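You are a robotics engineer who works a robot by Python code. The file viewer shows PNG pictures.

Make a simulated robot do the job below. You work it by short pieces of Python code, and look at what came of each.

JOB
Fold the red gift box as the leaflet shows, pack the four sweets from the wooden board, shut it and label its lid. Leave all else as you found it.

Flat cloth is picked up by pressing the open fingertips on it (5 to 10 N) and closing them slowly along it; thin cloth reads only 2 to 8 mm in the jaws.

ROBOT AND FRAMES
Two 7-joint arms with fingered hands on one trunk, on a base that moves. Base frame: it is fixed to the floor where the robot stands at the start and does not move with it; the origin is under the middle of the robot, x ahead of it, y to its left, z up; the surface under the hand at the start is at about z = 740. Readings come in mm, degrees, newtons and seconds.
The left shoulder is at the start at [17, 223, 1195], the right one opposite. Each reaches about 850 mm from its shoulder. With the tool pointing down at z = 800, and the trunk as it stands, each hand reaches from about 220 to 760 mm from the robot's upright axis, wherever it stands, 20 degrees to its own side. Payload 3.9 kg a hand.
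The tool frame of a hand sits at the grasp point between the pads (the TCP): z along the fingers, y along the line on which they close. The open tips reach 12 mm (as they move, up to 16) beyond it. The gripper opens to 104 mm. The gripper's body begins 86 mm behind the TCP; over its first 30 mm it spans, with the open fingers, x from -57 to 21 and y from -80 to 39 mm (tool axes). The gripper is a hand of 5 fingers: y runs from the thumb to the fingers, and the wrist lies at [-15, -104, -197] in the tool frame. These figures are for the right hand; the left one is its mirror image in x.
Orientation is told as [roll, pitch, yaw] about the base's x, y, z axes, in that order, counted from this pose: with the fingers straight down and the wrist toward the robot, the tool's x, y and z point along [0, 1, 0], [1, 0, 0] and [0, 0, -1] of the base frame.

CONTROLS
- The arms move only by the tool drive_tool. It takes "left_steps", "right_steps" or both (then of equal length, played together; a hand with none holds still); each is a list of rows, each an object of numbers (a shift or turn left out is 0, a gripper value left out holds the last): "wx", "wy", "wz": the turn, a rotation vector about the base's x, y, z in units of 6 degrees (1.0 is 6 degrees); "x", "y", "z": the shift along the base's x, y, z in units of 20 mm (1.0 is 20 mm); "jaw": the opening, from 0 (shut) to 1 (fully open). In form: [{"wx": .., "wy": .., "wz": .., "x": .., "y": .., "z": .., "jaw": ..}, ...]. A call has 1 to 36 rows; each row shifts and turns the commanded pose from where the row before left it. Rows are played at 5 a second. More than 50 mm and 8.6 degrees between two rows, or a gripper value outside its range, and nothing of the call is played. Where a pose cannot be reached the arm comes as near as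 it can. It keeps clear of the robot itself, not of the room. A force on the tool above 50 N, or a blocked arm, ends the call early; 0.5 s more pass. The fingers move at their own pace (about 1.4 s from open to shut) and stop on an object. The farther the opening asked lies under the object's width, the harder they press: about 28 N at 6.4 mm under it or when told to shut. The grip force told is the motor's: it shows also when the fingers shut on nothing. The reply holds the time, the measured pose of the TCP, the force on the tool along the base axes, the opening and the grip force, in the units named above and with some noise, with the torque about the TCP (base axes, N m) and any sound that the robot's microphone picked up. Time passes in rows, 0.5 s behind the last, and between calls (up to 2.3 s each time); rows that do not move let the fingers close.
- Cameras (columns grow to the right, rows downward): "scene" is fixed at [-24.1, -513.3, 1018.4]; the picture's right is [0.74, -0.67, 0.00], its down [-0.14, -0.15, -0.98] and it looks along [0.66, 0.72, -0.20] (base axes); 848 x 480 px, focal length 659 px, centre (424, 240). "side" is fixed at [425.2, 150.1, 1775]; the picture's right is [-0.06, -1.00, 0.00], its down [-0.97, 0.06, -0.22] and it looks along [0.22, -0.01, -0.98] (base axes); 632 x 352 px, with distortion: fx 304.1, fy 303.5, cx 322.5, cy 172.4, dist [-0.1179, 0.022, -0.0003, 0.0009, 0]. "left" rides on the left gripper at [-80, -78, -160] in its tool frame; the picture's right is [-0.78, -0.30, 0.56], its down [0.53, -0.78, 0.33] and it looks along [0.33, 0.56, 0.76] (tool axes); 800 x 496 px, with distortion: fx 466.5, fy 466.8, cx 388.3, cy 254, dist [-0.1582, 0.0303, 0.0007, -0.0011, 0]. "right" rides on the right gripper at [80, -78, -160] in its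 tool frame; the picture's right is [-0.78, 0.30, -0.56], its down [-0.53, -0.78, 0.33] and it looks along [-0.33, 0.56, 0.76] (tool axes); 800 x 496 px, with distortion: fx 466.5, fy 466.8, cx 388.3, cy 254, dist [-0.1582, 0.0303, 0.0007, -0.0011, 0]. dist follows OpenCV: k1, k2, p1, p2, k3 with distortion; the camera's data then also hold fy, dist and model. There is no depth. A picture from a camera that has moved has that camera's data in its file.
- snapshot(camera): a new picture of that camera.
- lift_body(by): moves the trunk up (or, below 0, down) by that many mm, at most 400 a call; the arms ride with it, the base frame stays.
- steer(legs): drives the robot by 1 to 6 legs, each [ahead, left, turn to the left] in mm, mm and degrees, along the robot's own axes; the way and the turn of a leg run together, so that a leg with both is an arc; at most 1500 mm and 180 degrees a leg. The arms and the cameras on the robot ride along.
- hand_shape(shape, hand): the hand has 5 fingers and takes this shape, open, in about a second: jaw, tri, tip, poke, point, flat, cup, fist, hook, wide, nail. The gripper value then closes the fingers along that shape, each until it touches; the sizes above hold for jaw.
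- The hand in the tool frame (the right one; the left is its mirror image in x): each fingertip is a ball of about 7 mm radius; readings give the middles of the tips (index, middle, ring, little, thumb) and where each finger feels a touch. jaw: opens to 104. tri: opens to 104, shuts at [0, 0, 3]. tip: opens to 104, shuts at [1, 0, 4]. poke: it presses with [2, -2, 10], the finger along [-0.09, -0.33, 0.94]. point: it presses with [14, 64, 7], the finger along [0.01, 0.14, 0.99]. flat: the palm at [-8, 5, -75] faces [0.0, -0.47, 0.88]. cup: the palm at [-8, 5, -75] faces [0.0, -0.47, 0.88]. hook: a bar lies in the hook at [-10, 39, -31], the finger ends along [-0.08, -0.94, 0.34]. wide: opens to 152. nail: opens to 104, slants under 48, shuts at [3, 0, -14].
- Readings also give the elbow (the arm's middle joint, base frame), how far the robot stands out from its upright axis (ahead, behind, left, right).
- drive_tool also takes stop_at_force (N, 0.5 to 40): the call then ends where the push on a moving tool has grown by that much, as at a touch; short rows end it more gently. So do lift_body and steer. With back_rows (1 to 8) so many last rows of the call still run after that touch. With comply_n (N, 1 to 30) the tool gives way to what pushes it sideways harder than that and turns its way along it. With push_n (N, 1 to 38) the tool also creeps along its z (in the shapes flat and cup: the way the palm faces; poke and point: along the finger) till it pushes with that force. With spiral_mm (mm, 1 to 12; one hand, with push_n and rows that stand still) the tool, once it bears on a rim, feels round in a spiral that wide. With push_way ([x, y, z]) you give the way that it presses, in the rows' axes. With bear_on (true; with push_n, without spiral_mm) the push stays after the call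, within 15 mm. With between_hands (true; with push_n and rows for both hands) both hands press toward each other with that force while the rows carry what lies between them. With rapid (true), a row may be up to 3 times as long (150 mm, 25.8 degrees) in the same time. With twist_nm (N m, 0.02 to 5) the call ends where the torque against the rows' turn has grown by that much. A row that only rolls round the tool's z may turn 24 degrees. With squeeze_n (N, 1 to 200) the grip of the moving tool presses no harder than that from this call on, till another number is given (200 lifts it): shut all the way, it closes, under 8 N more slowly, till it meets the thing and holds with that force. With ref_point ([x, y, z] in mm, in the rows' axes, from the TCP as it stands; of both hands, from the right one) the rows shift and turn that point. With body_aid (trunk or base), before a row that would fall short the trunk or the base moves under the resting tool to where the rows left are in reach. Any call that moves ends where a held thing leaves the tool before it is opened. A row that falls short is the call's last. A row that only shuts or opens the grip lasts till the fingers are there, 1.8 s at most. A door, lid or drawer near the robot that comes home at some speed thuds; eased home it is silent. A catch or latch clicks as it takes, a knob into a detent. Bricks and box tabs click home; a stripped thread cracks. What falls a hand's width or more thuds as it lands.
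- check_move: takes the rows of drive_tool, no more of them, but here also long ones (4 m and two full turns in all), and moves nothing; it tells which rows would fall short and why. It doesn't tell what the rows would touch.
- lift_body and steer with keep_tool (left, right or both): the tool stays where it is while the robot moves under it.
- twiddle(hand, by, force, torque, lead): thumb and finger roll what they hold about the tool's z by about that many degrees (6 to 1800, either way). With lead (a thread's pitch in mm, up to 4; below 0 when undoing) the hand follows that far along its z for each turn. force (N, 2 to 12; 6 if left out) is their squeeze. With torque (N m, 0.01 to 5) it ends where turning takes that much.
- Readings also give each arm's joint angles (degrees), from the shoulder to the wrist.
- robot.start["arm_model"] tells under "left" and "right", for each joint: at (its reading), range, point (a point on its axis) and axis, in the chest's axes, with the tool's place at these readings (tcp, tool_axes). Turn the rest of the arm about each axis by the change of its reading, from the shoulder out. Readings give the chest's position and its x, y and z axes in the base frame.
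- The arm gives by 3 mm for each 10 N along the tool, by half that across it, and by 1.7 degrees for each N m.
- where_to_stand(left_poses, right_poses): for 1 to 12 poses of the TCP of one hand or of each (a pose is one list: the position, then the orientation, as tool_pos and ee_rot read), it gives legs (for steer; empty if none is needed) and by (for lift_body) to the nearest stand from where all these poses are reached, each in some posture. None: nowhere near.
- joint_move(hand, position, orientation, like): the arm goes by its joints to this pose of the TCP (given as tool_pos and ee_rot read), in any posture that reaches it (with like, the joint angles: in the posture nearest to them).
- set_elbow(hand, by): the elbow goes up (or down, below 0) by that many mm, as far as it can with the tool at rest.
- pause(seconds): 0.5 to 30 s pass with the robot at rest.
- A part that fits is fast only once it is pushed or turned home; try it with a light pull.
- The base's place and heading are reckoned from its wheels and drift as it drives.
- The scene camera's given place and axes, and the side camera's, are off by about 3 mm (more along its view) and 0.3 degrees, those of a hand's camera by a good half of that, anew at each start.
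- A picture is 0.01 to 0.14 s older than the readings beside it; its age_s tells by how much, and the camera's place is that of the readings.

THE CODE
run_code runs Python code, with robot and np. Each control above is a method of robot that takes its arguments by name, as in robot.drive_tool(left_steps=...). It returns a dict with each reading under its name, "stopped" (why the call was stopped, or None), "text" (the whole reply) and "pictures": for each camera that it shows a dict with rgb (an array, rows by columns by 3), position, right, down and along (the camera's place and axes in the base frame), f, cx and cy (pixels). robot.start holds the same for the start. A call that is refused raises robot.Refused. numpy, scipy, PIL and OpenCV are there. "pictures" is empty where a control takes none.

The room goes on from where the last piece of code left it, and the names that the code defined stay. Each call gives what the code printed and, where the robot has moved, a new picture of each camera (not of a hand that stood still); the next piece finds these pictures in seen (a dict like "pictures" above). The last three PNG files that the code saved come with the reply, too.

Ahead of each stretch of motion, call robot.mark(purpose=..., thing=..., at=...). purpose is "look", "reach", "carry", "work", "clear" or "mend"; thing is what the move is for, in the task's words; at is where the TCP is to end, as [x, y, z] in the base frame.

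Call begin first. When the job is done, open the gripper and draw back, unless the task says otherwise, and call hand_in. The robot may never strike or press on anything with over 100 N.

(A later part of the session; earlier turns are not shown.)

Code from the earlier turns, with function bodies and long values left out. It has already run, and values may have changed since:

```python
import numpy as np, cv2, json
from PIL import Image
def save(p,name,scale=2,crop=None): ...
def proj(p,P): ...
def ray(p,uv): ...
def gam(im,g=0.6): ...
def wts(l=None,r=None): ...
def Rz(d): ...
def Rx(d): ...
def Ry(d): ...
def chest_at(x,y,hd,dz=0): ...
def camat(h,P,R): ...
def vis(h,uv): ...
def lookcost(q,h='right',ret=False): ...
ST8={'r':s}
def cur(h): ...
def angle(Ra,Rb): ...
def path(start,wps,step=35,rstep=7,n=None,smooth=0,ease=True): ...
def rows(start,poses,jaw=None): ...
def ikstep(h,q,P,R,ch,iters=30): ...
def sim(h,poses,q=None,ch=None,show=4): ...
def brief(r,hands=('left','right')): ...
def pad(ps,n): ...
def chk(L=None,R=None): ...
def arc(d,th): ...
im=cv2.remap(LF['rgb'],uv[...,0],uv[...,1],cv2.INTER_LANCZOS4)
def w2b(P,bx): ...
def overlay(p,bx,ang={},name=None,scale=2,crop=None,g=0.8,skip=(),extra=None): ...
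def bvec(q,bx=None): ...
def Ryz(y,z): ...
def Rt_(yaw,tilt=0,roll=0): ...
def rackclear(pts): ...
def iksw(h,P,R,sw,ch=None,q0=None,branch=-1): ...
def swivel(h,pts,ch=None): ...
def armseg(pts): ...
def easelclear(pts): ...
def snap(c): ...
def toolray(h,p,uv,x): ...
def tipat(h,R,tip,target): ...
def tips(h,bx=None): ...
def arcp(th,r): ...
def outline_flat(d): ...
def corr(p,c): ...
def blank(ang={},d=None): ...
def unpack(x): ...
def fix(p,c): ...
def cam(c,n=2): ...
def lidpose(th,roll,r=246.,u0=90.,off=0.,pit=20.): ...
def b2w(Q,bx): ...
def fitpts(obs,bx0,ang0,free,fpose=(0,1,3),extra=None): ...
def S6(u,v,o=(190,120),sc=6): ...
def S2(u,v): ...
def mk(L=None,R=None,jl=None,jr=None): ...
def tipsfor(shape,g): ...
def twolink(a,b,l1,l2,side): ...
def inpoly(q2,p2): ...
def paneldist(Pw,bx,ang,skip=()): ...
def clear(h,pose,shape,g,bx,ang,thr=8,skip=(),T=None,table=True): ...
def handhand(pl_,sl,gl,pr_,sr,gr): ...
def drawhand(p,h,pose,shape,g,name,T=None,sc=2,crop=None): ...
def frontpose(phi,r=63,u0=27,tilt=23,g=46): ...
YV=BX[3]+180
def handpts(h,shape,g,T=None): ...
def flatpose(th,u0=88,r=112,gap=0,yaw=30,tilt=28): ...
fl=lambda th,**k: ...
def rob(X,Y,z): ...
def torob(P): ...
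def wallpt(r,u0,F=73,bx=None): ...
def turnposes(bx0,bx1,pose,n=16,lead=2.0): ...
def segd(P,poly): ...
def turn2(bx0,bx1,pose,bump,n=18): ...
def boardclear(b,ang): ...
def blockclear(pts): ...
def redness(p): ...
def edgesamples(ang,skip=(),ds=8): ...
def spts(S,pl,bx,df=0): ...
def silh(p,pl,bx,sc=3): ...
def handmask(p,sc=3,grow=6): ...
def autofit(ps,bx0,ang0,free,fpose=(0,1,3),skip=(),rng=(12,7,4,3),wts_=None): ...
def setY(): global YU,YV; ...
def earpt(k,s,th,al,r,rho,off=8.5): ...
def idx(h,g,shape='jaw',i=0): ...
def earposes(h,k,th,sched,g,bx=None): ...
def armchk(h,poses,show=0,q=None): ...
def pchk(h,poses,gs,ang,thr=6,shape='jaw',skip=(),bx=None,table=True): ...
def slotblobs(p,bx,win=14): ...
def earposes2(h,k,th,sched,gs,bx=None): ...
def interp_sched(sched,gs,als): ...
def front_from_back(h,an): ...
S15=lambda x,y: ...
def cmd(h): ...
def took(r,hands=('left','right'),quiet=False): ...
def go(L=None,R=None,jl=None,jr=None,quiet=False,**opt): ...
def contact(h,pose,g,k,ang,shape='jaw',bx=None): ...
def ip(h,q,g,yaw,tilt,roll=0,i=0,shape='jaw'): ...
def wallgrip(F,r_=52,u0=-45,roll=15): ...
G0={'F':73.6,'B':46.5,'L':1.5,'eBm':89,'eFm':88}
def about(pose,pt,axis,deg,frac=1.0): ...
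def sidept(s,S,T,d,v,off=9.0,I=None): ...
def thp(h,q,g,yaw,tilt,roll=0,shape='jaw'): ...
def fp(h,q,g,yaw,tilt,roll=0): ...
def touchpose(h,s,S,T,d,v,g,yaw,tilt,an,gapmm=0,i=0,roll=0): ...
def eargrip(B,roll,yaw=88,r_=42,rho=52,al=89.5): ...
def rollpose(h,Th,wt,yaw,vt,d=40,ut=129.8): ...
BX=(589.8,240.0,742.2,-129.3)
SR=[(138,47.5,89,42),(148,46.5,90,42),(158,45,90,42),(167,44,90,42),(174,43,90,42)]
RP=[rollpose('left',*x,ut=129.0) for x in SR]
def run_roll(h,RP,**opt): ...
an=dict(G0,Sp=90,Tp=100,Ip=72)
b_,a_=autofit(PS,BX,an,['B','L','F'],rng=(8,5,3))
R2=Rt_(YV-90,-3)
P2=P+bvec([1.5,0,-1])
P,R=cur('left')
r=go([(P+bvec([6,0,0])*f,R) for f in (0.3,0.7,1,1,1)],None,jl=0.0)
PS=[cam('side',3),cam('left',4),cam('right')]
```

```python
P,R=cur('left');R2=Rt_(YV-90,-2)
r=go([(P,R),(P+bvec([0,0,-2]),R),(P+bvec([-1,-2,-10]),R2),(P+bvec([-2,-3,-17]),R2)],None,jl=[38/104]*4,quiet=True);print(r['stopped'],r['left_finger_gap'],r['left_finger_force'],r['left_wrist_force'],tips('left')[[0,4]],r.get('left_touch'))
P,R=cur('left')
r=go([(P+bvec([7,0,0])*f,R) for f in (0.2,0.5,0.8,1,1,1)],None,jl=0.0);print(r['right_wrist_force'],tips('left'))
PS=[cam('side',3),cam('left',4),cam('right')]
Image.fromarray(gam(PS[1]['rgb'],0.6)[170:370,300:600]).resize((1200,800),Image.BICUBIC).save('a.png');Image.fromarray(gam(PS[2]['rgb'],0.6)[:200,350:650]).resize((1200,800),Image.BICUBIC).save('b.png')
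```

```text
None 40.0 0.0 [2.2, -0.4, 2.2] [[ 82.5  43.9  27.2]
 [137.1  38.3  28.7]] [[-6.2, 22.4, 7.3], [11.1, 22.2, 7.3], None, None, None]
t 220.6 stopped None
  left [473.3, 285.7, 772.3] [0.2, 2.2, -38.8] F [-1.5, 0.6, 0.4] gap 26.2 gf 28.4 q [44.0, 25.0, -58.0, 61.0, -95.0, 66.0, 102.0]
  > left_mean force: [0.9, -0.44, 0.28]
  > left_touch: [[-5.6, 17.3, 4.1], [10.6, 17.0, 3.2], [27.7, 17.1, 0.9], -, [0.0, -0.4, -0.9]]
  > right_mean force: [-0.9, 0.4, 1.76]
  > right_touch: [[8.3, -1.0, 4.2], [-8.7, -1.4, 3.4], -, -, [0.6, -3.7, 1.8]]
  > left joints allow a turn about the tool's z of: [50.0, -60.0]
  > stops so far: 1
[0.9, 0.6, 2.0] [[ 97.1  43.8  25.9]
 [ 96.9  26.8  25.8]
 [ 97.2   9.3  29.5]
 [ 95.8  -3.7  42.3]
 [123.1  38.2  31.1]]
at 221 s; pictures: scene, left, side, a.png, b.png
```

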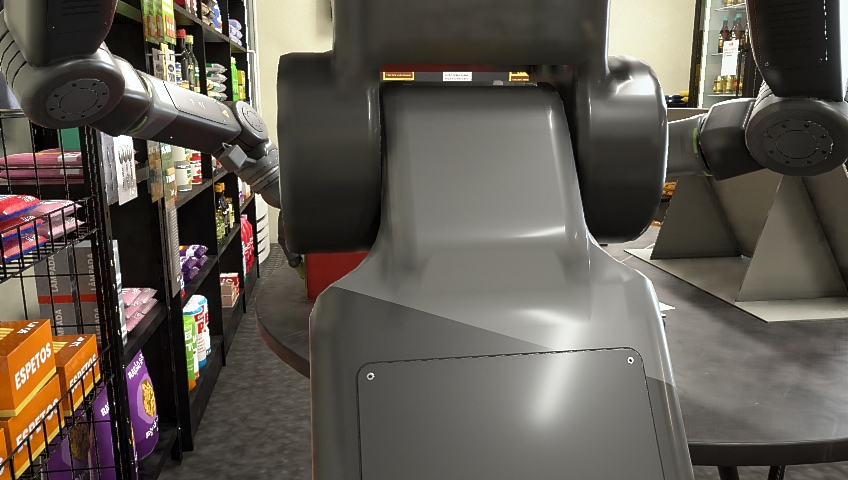

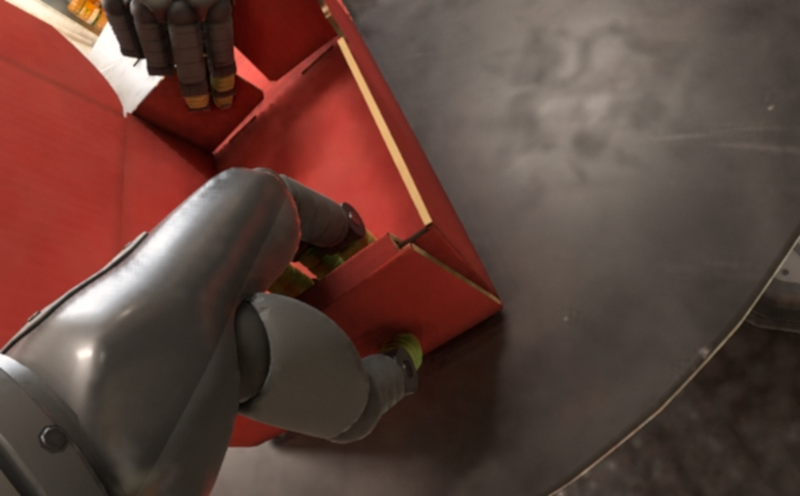

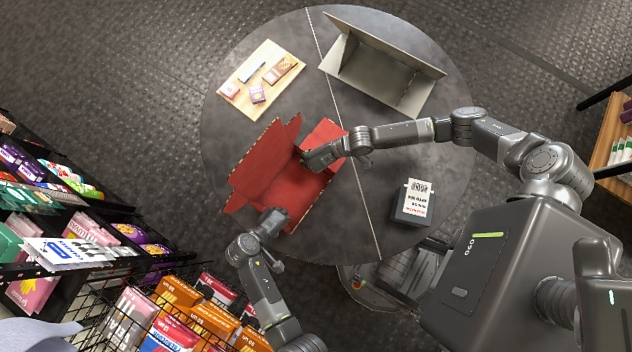

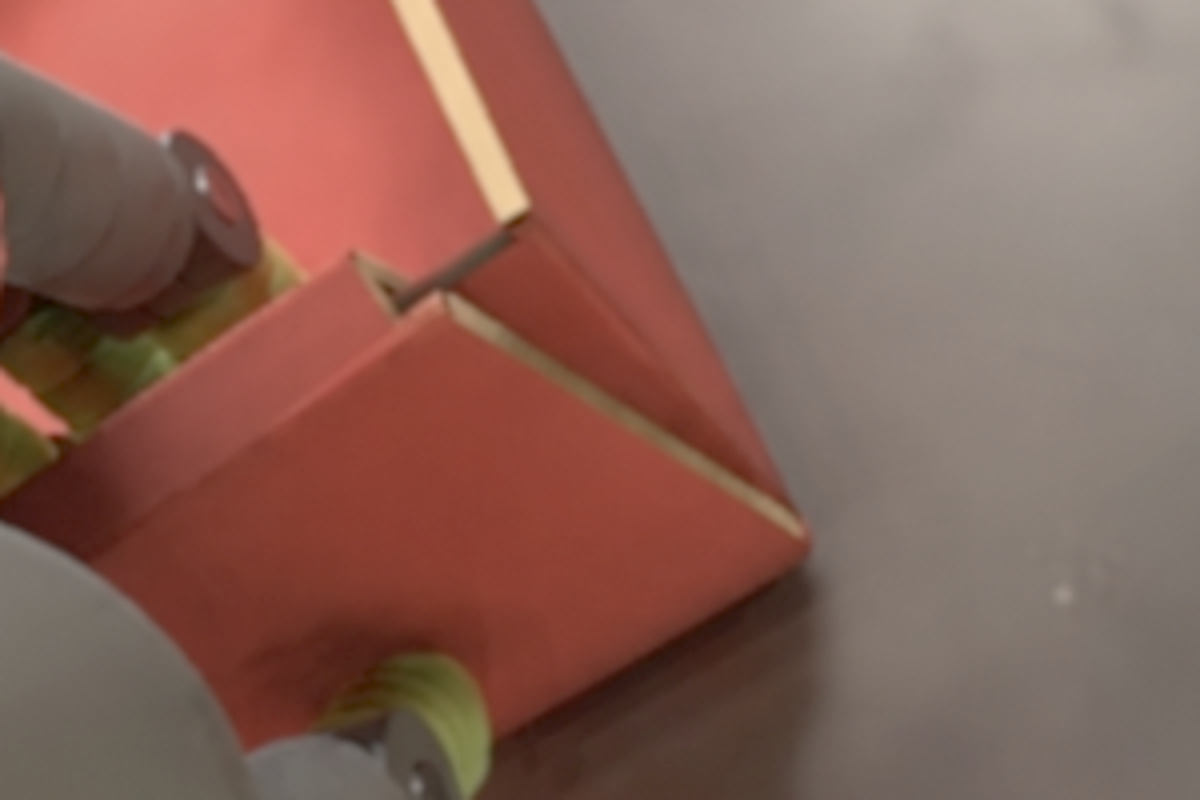

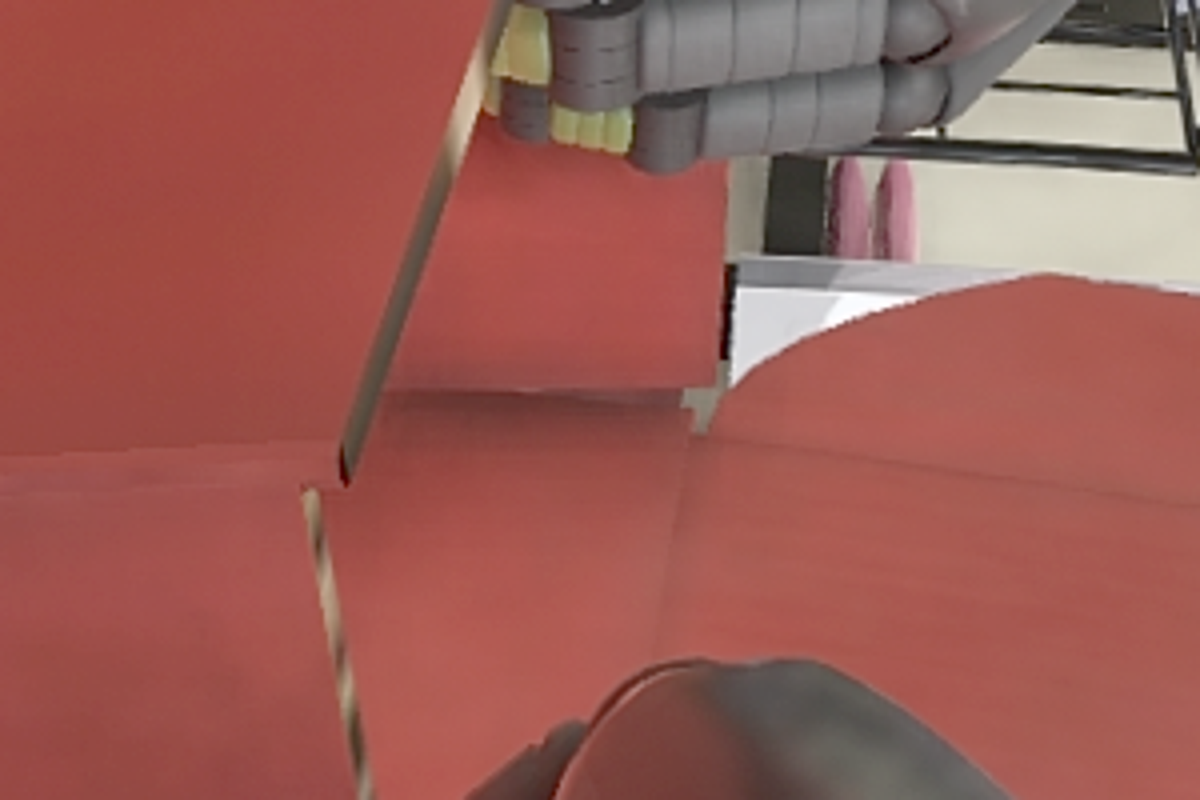

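```python
A4=lambda x,y:(np.array([x,y])+0.5)/4-0.5+[300,170]
B4=lambda x,y:(np.array([x,y])+0.5)/4-0.5+[350,0]
an=dict(G0,Sp=95,Tp=60,Ip=110,F=83,B=86)
b_,a_=autofit(PS,BX,an,['B','L','F'],rng=(8,5,3))
obs=[(PS[1],'Sp',1,A4(805,538)),(PS[1],'Sp',2,A4(448,298)),(PS[1],'Tp',2,A4(357,256)),(PS[1],'F',2,A4(512,218))]
b2,a2=fitpts(obs,b_,a_,['Sp','Tp','F'],fpose=(0,1))
for I_ in (165,170,175,180):
    a3=dict(a2);a3['Ip']=I_+90-a3['Sp']-a3['Tp'];q=blank(a3)[0]['Ip'];uv=proj(PS[2],b2w([q[0],q[0]*0.4+q[-1]*0.6],b2));print(I_,q[0].round(1),q[4].round(1),((uv-[350,0]+.5)*4).round().tolist())
print(ST8['r']['text'])
overlay(PS[2],b2,a3,'b.png',scale=4,crop=(350,0,650,200));overlay(PS[1],b2,a3,'a.png',scale=4,crop=(300,170,600,370));
```

```text
pose [ 592.5  239.8  742.2 -129.3    0.     0. ] {'B': 86.3, 'L': 0.2, 'F': 83.9} sd [0.2 0.2 0.1 0.6 0.8 0.5] n [299, 102, 57] med 0.51
pose [ 597.1  236.4  742.2 -129.3    0.     0. ] {'Sp': 88.0, 'Tp': 47.1, 'F': 84.2} res [7.  0.5 0.1 1.2]
165 [118.6 -76.   84.5] [98.  54.   7.7] [[709.0, 383.0], [464.0, 401.0]]
170 [118.6 -76.   84.5] [104.8  54.    6.2] [[709.0, 383.0], [462.0, 388.0]]
175 [118.6 -76.   84.5] [111.7  54.    5.3] [[709.0, 383.0], [463.0, 376.0]]
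180 [118.6 -76.   84.5] [118.6  54.    5. ] [[709.0, 383.0], [465.0, 364.0]]
time: 220.6
left_tool_pos: [473.3, 285.7, 772.3]
left_ee_rot: [0.2, 2.2, -38.8]
left_wrist_force: [-1.5, 0.6, 0.4]
left_mean force: [0.9, -0.44, 0.28]
left_moment: [-0.03, 0.02, -0.06]
left_finger_gap: 26.2
left_finger_force: 28.4
left_shape: jaw
left_fingertips: [[-5.6, 22.1, 3.3], [11.4, 22.4, 3.5], [28.9, 22.2, -0.2], [42.0, 23.2, -13.0], [0.3, -4.0, -0.8]]
left_touch: [[-5.6, 17.3, 4.1], [10.6, 17.0, 3.2], [27.7, 17.1, 0.9], -, [0.0, -0.4, -0.9]]
left_joint angles: [44.0, 24.8, -57.9, 61.0, -95.1, 66.2, 102.1]
left_elbow: [154.0, 208.3, 1055.2]
right_tool_pos: [703.5, 188.4, 785.8]
right_ee_rot: [-45.1, -1.9, 138.9]
right_wrist_force: [0.9, 0.6, 2.0]
right_mean force: [-0.9, 0.4, 1.76]
right_moment: [0.02, 0.02, -0.04]
right_finger_gap: 0.0
right_finger_force: 27.8
right_shape: tri
right_fingertips: [[8.0, 2.6, 4.0], [-9.0, 3.1, 3.3], [-25.1, -3.7, -65.1], [-36.6, -5.1, -69.8], [0.3, -9.3, 1.9]]
right_touch: [[8.3, -1.0, 4.2], [-8.7, -1.4, 3.4], -, -, [0.6, -3.7, 1.8]]
right_joint angles: [22.3, 31.3, -48.6, 84.5, 45.4, -22.4, -66.5]
right_elbow: [701.8, -271.8, 1003.5]
left joints allow a turn about the tool's z of: [50.0, -60.0]
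trunk travel left (down, up): [-379.0, 12.0]
robot x, y, heading: [315.4, -173.5, 56.5]
stands out: [542.0, 311.0, 425.0, 461.0]
chest position: [299.1, -197.5, 1265.1]
chest axes: [[0.5538, 0.8327, -0.0021], [-0.8327, 0.5538, -0.0001], [0.0011, 0.0018, 1.0]]
stops so far: 1
at 221 s; pictures: b.png, a.png
```

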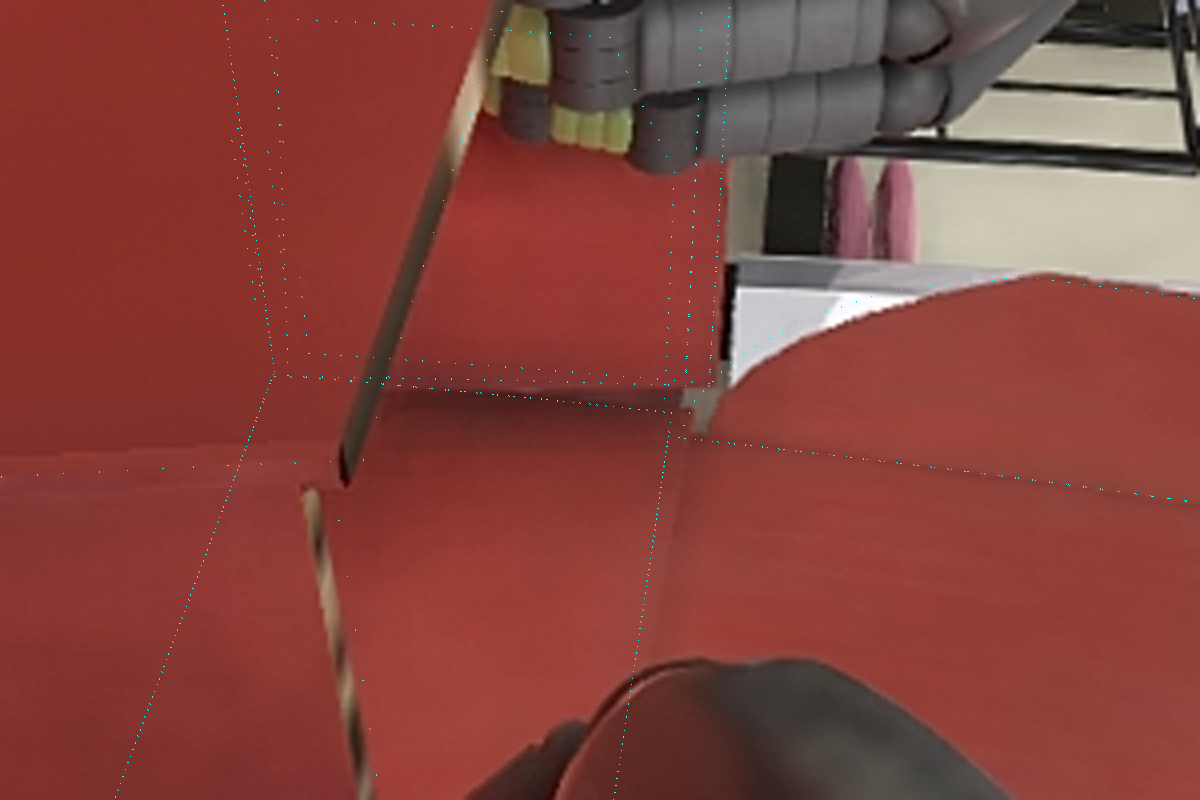

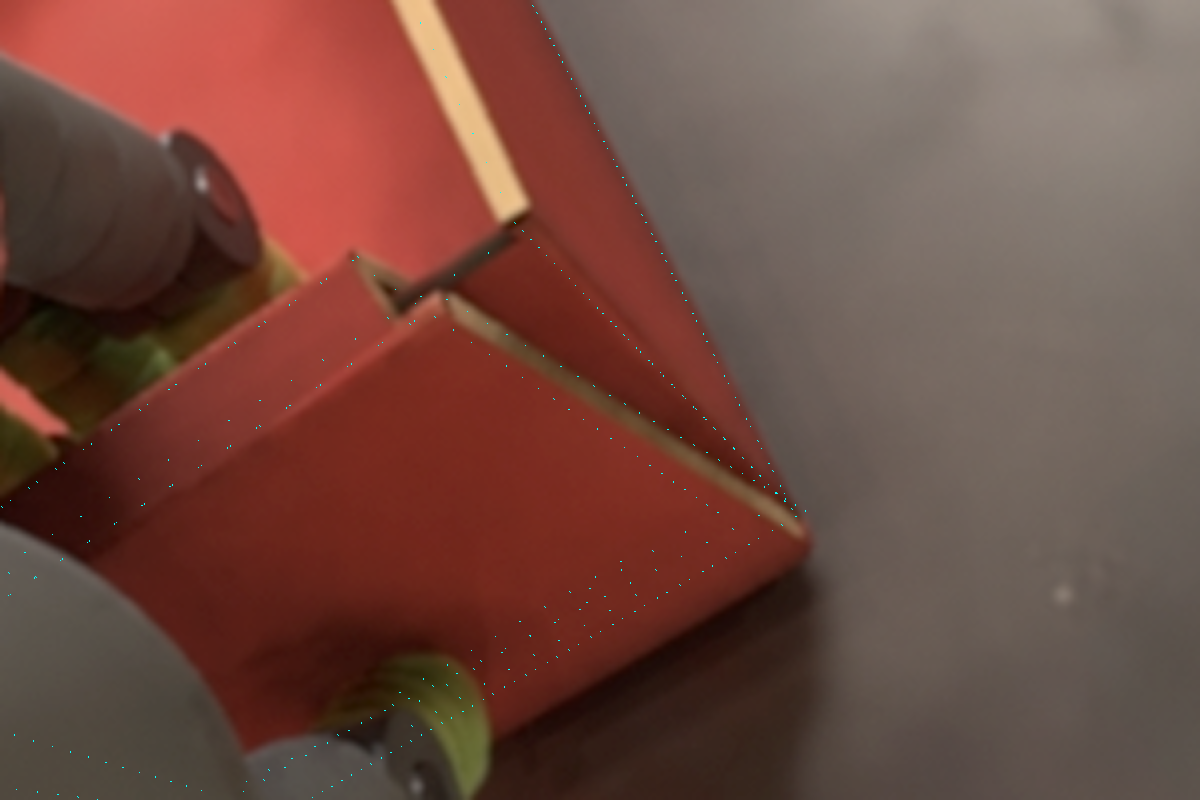

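```python
BX=(592.5,239.6,742.2,-129.3);setY();G0.update(F=84,B=86,L=0)
P,R=cur('left');ft=np.array(ST8['r']['left_fingertips']);c=P+R@((ft[0]+ft[4])/2);ax=bvec([0,1,0])
test=about((P,R),c,ax,10);sg=1 if (test[0]+test[1]@ft[0])[2]>(P+R@ft[0])[2] else -1
La=[about((P,R),c,ax,sg*d) for d in (2,5,8,10,10,10)];La=[(p+bvec([min(i,4),0,0]),r_) for i,(p,r_) in enumerate(La)]
robot.mark(purpose='work',thing='tabs of the left inner wall',at=La[-1][0].round().tolist())
r=go(La,None,jl=0.0);print(r['right_wrist_force'],r['left_moment'],r['left_fingertips'],tips('left'))
PS=[cam('side',3),cam('left',4),cam('right')]
Image.fromarray(gam(PS[1]['rgb'],0.6)[170:370,300:600]).resize((1200,800),Image.BICUBIC).save('a.png');Image.fromarray(gam(PS[2]['rgb'],0.6)[:200,350:650]).resize((1200,800),Image.BICUBIC).save('b.png')
```

```text
t 222.7 stopped None
  left [471.1, 288.2, 772.2] [0.2, -7.6, -39.2] F [0.9, -0.5, 0.8] gap 21.6 gf 28.2 q [42.0, 25.0, -52.0, 55.0, -86.0, 68.0, 90.0]
  > left_touch: [[-6.1, 16.1, 3.6], [10.7, 15.8, 3.3], [27.8, 15.6, 0.2], [41.4, 15.9, -11.9], [0.4, 0.2, -0.7]]
  > right_touch: [[7.9, -0.5, 4.7], [-9.3, -0.4, 3.4], -, -, [0.3, -4.4, 1.6]]
  > left joints allow a turn about the tool's z of: [40.0, -80.0]
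  > stops so far: 1
[0.0, 0.3, 2.4] [0.04, 0.2, -0.21] [[-5.6, 20.1, 4.0], [11.0, 20.6, 3.0], [28.3, 20.4, -0.3], [41.6, 21.2, -12.4], [-0.3, -3.8, 0.8]] [[104.3  44.8  28.7]
 [103.9  28.2  29.8]
 [104.6  10.9  33.1]
 [105.4  -2.3  45.2]
 [128.4  39.6  28.7]]
at 223 s; pictures: scene, left, side, a.png, b.png
```

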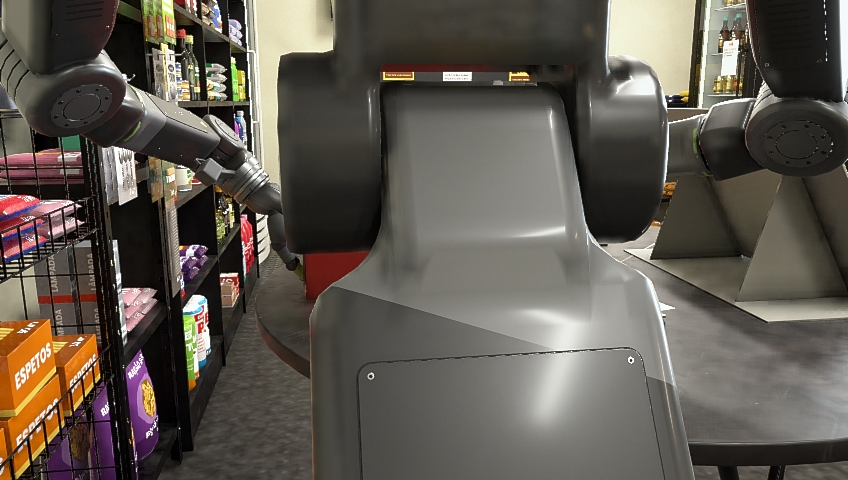

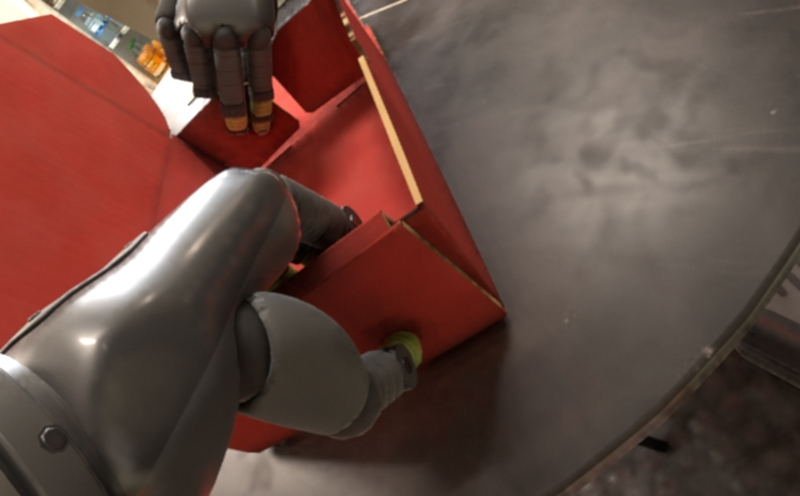

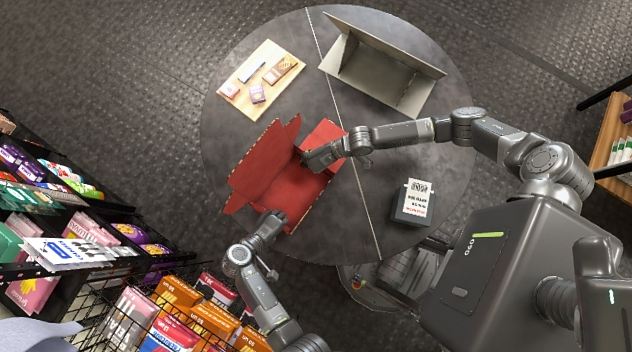

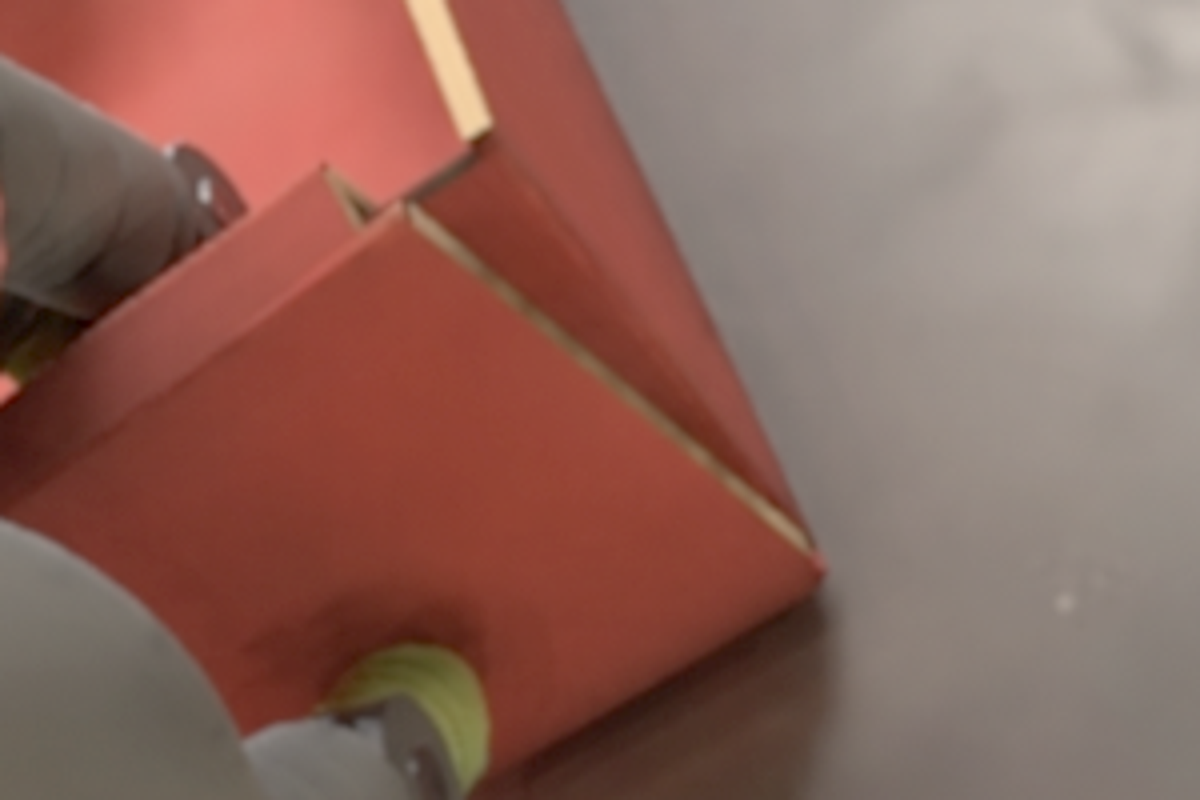

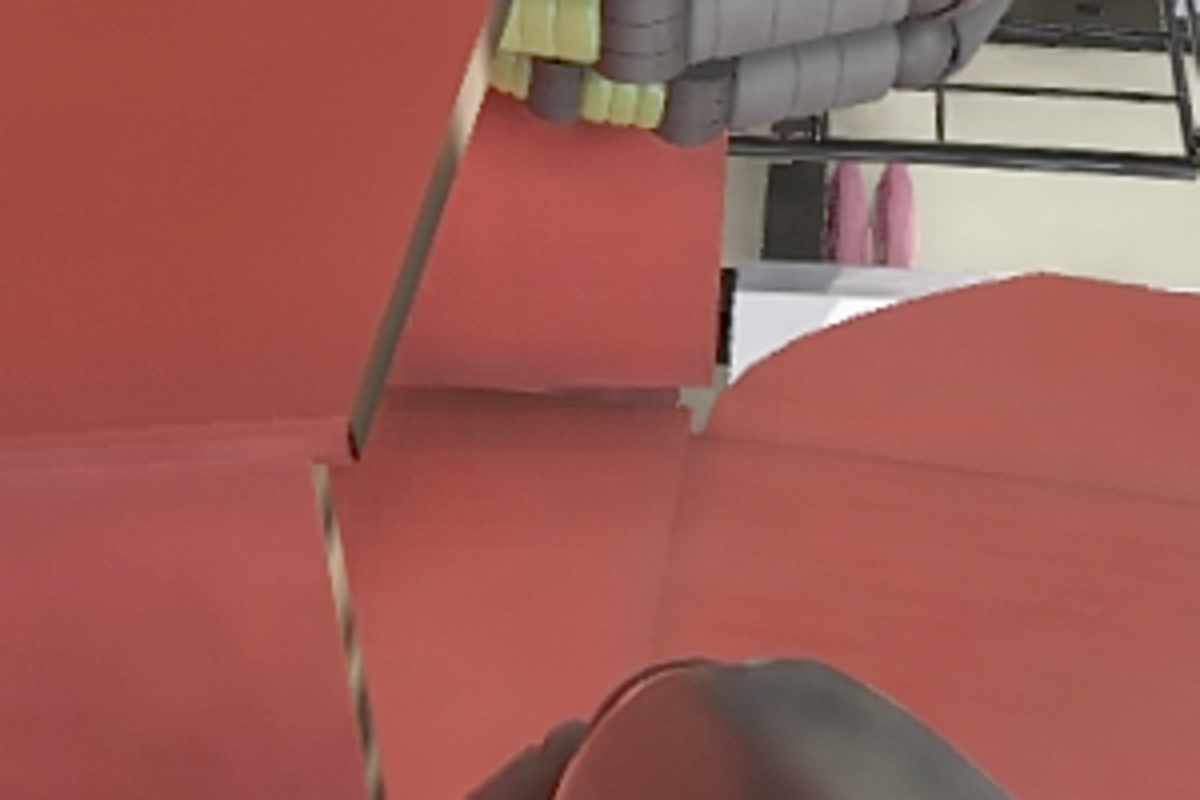

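```python
import inspect
from PIL import Image
PS=[cam('side',3),cam('left',3),cam('right',3)]
Image.fromarray(PS[1]['rgb'].astype(np.uint8)).resize((1600,992),Image.LANCZOS).save('a.png')
Image.fromarray(PS[2]['rgb'].astype(np.uint8)).resize((1600,992),Image.LANCZOS).save('b.png')
Image.fromarray(PS[0]['rgb'].astype(np.uint8)).crop((180,60,460,330)).resize((1400,1350),Image.LANCZOS).save('c.png')
```

```text
at 223 s; pictures: a.png, b.png, c.png
```

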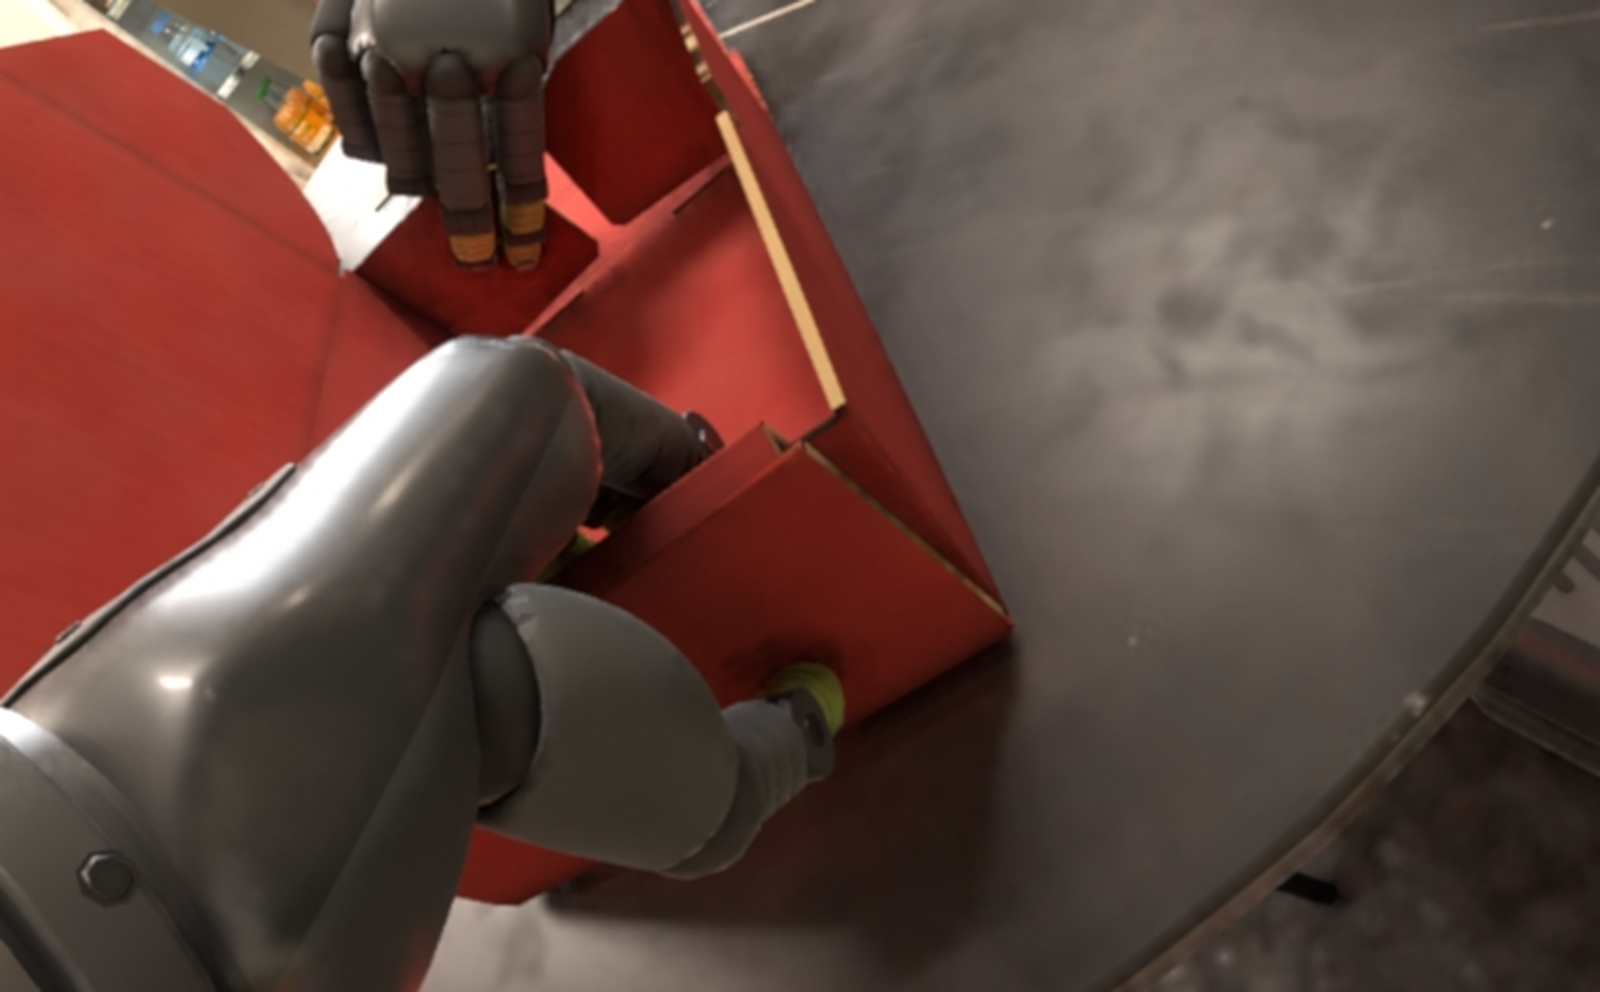

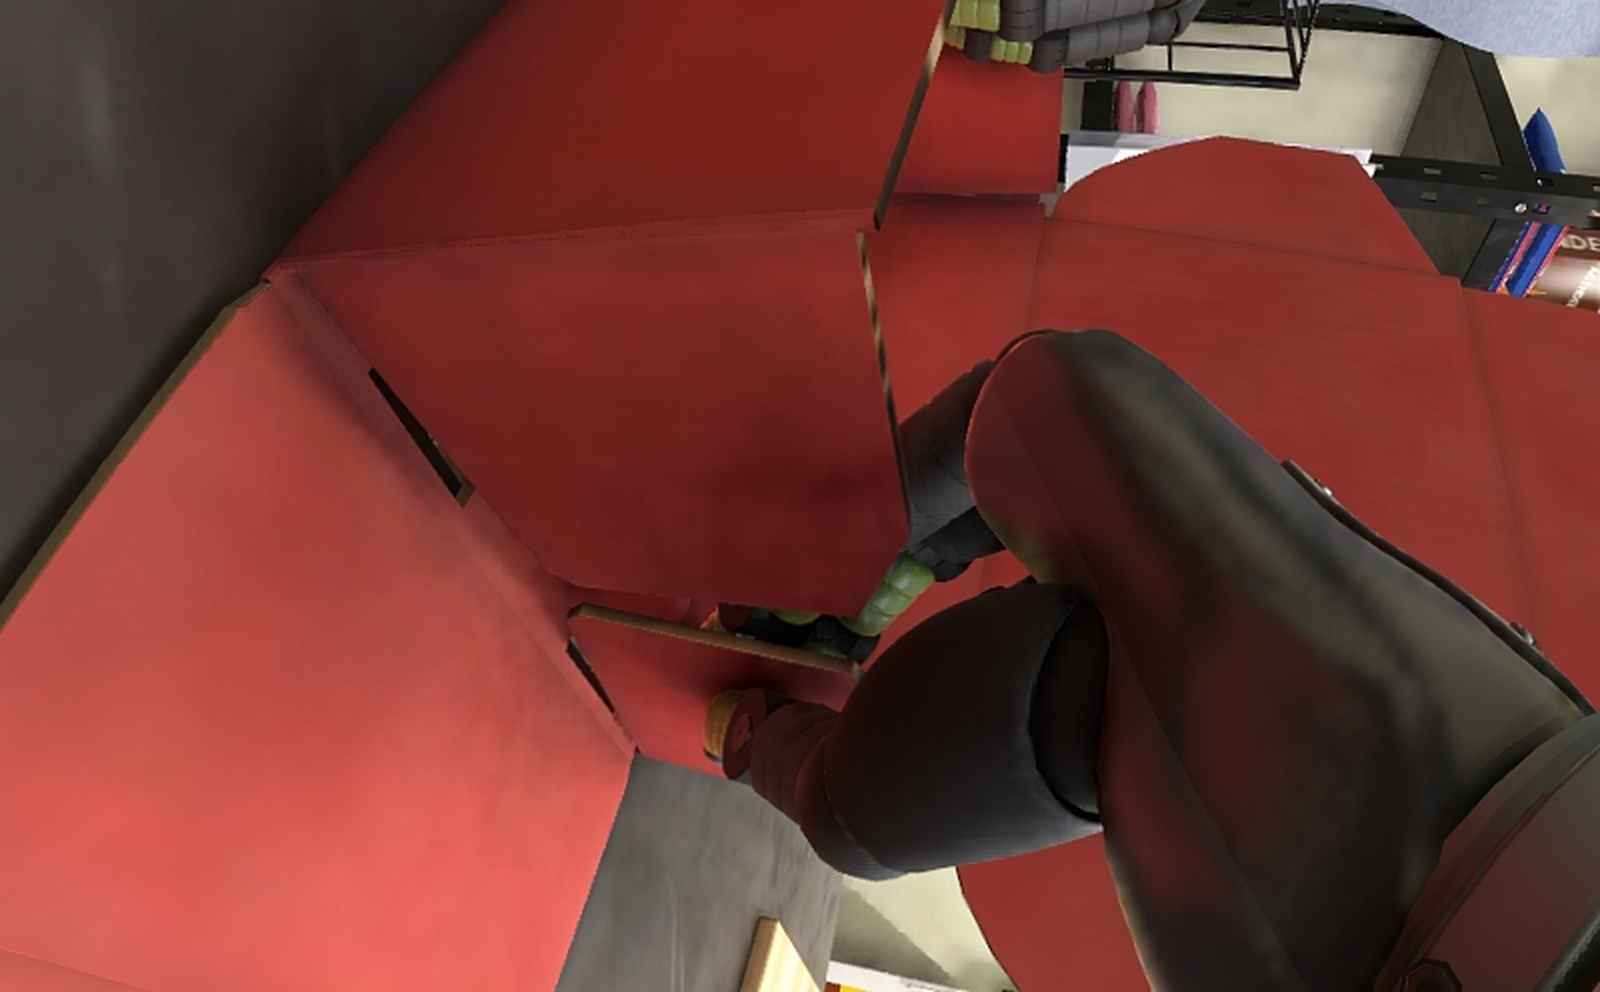

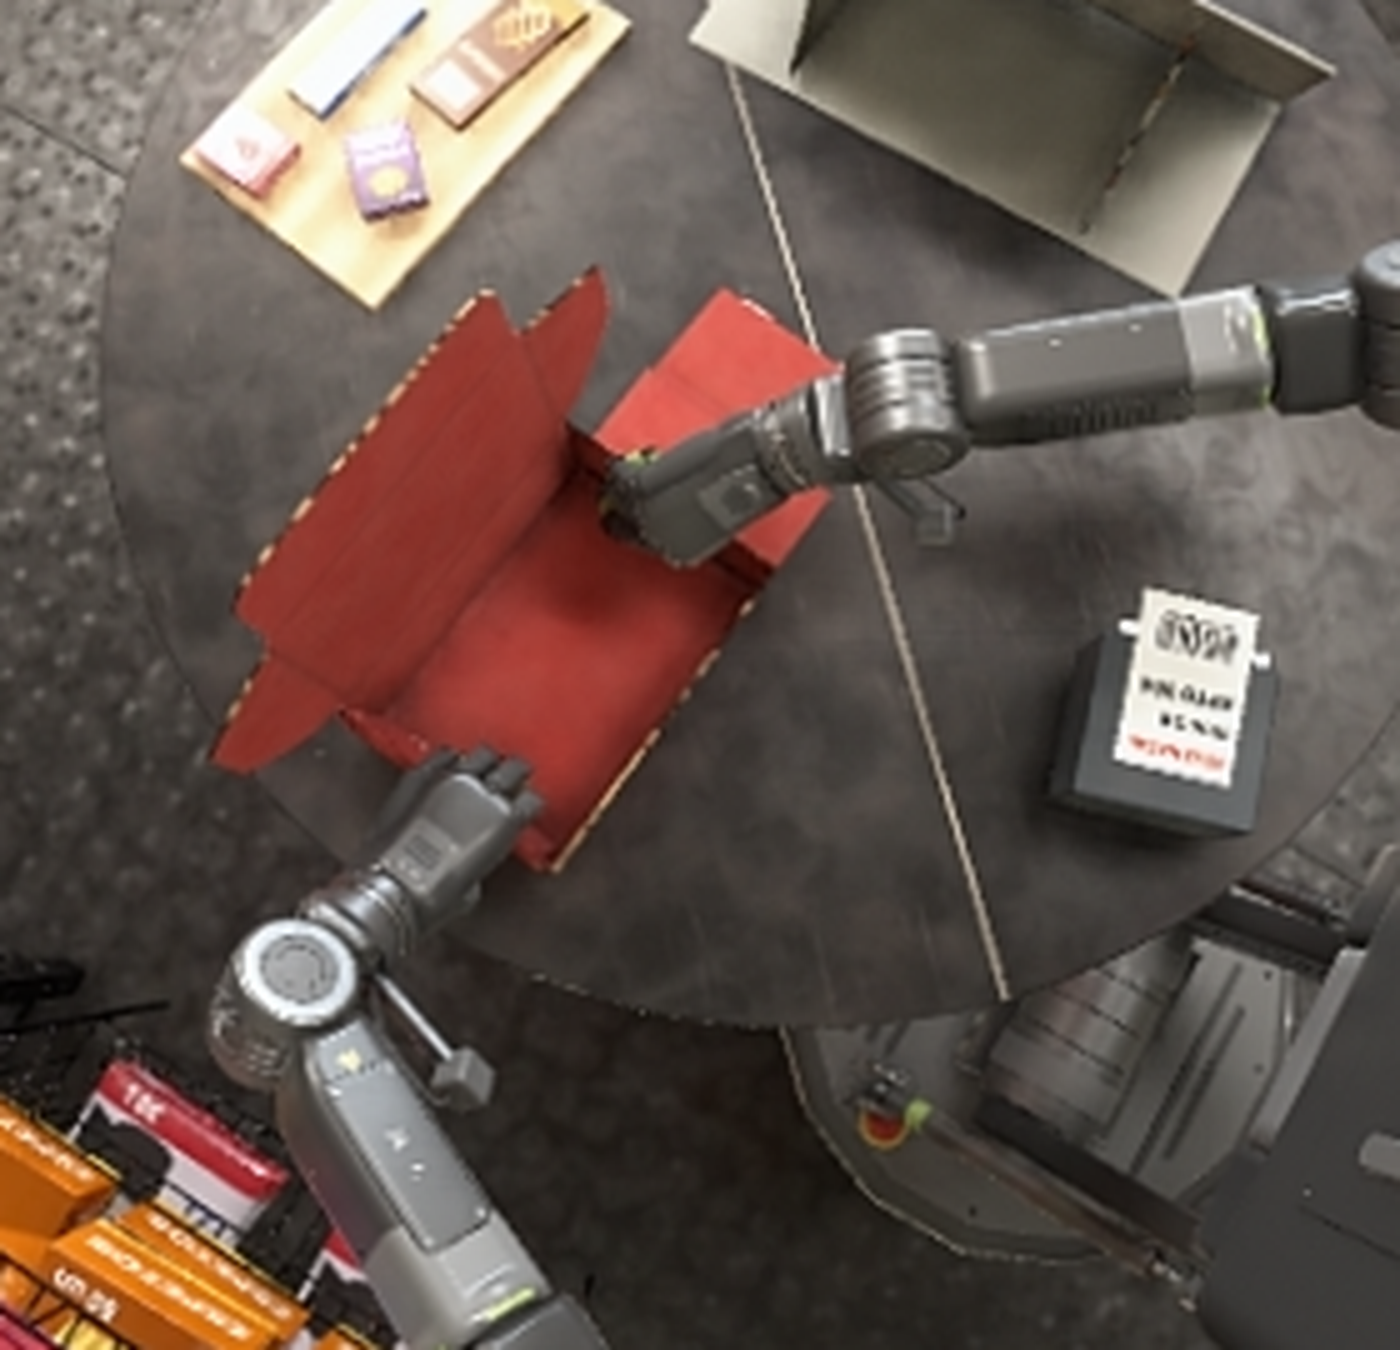

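```python
print(ST8['r']['text'])
print(tips('left'),tips('right'))
save(PS[1],'a.png',5,(330,170,530,330))
```

```text
time: 222.7
left_tool_pos: [471.1, 288.2, 772.2]
left_ee_rot: [0.2, -7.6, -39.2]
left_wrist_force: [0.9, -0.5, 0.8]
left_moment: [0.04, 0.2, -0.21]
left_finger_gap: 21.6
left_finger_force: 28.2
left_shape: jaw
left_fingertips: [[-5.6, 20.1, 4.0], [11.0, 20.6, 3.0], [28.3, 20.4, -0.3], [41.6, 21.2, -12.4], [-0.3, -3.8, 0.8]]
left_touch: [[-6.1, 16.1, 3.6], [10.7, 15.8, 3.3], [27.8, 15.6, 0.2], [41.4, 15.9, -11.9], [0.4, 0.2, -0.7]]
left_joint angles: [41.8, 24.6, -52.4, 55.0, -85.6, 68.1, 90.1]
left_elbow: [152.2, 201.4, 1045.7]
right_tool_pos: [702.8, 186.7, 786.0]
right_ee_rot: [-45.1, -2.0, 139.0]
right_wrist_force: [0.0, 0.3, 2.4]
right_moment: [-0.01, 0.0, 0.04]
right_finger_gap: 0.0
right_finger_force: 28.2
right_shape: tri
right_fingertips: [[8.0, 2.6, 4.0], [-9.0, 3.1, 3.3], [-25.1, -3.7, -65.1], [-36.6, -5.1, -69.8], [0.3, -9.3, 1.9]]
right_touch: [[7.9, -0.5, 4.7], [-9.3, -0.4, 3.4], -, -, [0.3, -4.4, 1.6]]
right_joint angles: [22.3, 31.3, -48.6, 84.6, 45.4, -22.5, -66.5]
right_elbow: [701.8, -271.8, 1003.5]
left joints allow a turn about the tool's z of: [40.0, -80.0]
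trunk travel left (down, up): [-379.0, 12.0]
robot x, y, heading: [315.4, -173.6, 56.5]
stands out: [539.0, 311.0, 422.0, 461.0]
chest position: [299.3, -197.6, 1265.1]
chest axes: [[0.5539, 0.8326, -0.0022], [-0.8326, 0.5539, 0.0001], [0.0013, 0.0018, 1.0]]
stops so far: 1
[[104.3  44.8  28.7]
 [103.9  28.2  29.8]
 [104.6  10.9  33.1]
 [105.4  -2.3  45.2]
 [128.4  39.6  28.7]] [[-115.9  -26.2   35.4]
 [-116.2  -37.7   48. ]
 [-123.9   -0.4  107.4]
 [-125.9   -5.1  118.8]
 [-128.1  -29.8   41.9]]
at 223 s; pictures: a.png
```

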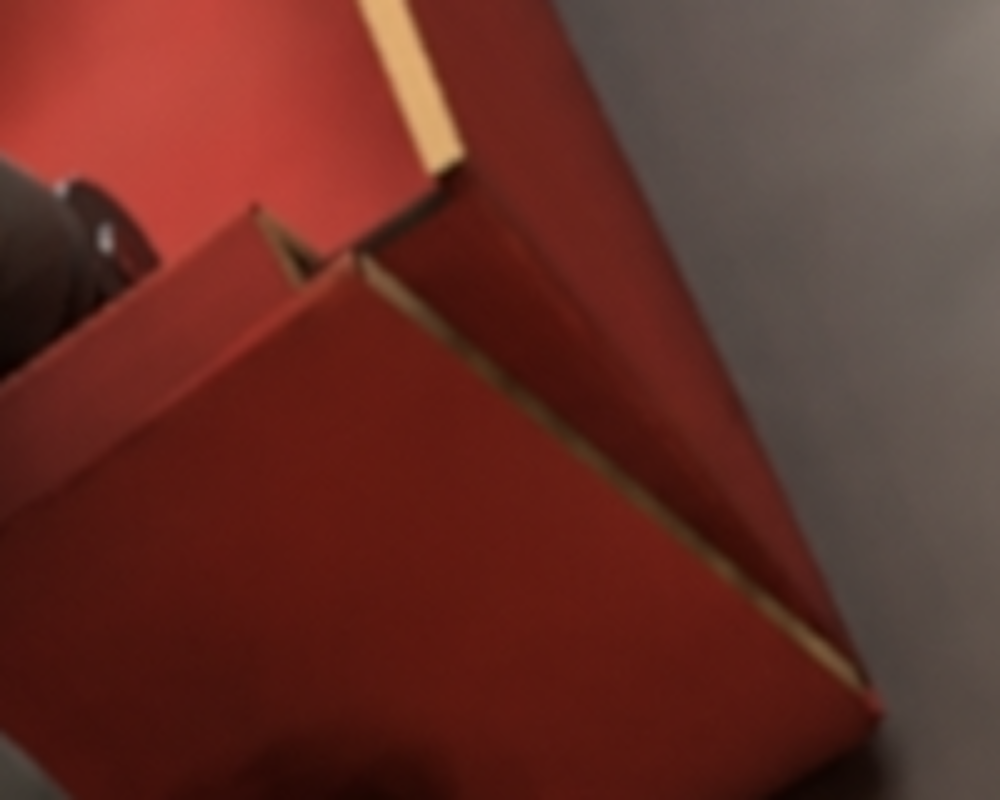

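```python
p=PS[1]
def onv(p,uv,v,bx=None):
    bx=bx or BX;d=ray(p,uv);o=w2b(np.array(p['position'],float),bx);e=w2b(np.array(p['position'],float)+d,bx)-o
    return o+e*(v-o[1])/e[1]
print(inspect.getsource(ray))
Z=lambda x,y:np.array([330+(x+0.5)/5-0.5,170+(y+0.5)/5-0.5])
for nm,(x,y),v in [('Stop',(362,255),80),('Sbot',(865,690),80),('corner',(882,715),80),('strip in',(255,208),76.5),('strip out',(300,283),76.5),('Iedge',(305,275),76),('Iedge2',(320,262),76),('Fcorner',(462,155),87),('Fc2',(430,175),85)]:
    print(nm,onv(p,Z(x,y),v).round(1))
print(w2b(np.array(p['position'],float),BX))
im=gam(p['rgb'],0.6);save(im,'a.png',12,(365,195,425,245))
overlay(p,BX,dict(F=84,B=86,eFp=89,eBp=89,eFm=89,eBm=89,Sp=90,Tp=50,Ip=122),'b.png',5,(330,170,530,330))
```

```text
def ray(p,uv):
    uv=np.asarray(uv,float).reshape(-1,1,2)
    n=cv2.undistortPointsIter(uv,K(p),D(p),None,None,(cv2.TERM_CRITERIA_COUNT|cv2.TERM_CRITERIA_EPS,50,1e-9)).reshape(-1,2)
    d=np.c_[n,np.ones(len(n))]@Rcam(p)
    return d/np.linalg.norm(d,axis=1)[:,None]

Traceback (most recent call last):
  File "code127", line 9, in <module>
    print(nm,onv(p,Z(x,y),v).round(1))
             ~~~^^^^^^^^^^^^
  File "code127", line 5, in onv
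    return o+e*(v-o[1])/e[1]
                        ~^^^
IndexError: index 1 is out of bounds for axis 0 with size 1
at 223 s; pictures: none, as the robot has not moved
```

```python
def onv(p,uv,v,bx=None,k=1):
    bx=bx or BX;d=ray(p,uv)[0];o=w2b(np.array(p['position'],float),bx);e=w2b(np.array(p['position'],float)+d,bx)-o
    return o+e*(v-o[k])/e[k]
for nm,(x,y),v in [('Stop',(362,255),80),('Sbot',(865,690),80),('corner',(882,715),80),('strip in',(255,208),76.5),('strip out',(300,283),76.5),('Iedge',(305,275),76),('Iedge2',(320,262),76),('Fcorner',(462,155),87),('Fc2',(430,175),85)]:
    print(nm,onv(p,Z(x,y),v).round(1))
print(w2b(np.array(p['position'],float),BX))
im=gam(p['rgb'],0.6);save(im,'a.png',16,(370,200,430,245))
overlay(p,BX,dict(F=84,B=86,eFp=89,eBp=89,eFm=89,eBm=89,Sp=90,Tp=50,Ip=122),'b.png',5,(330,170,530,330))
```

```text
Stop [117.4  80.   77.3]
Sbot [120.   80.    2.9]
corner [121.8  80.    1. ]
strip in [114.2  76.5  83. ]
strip out [119.1  76.5  80. ]
Iedge [116.4  76.   77.8]
Iedge2 [113.2  76.   74.9]
Fcorner [109.6  87.   71.9]
Fc2 [111.2  85.   73.7]
[221.2357366  121.61756758 176.78800583]
at 223 s; pictures: a.png, b.png
```

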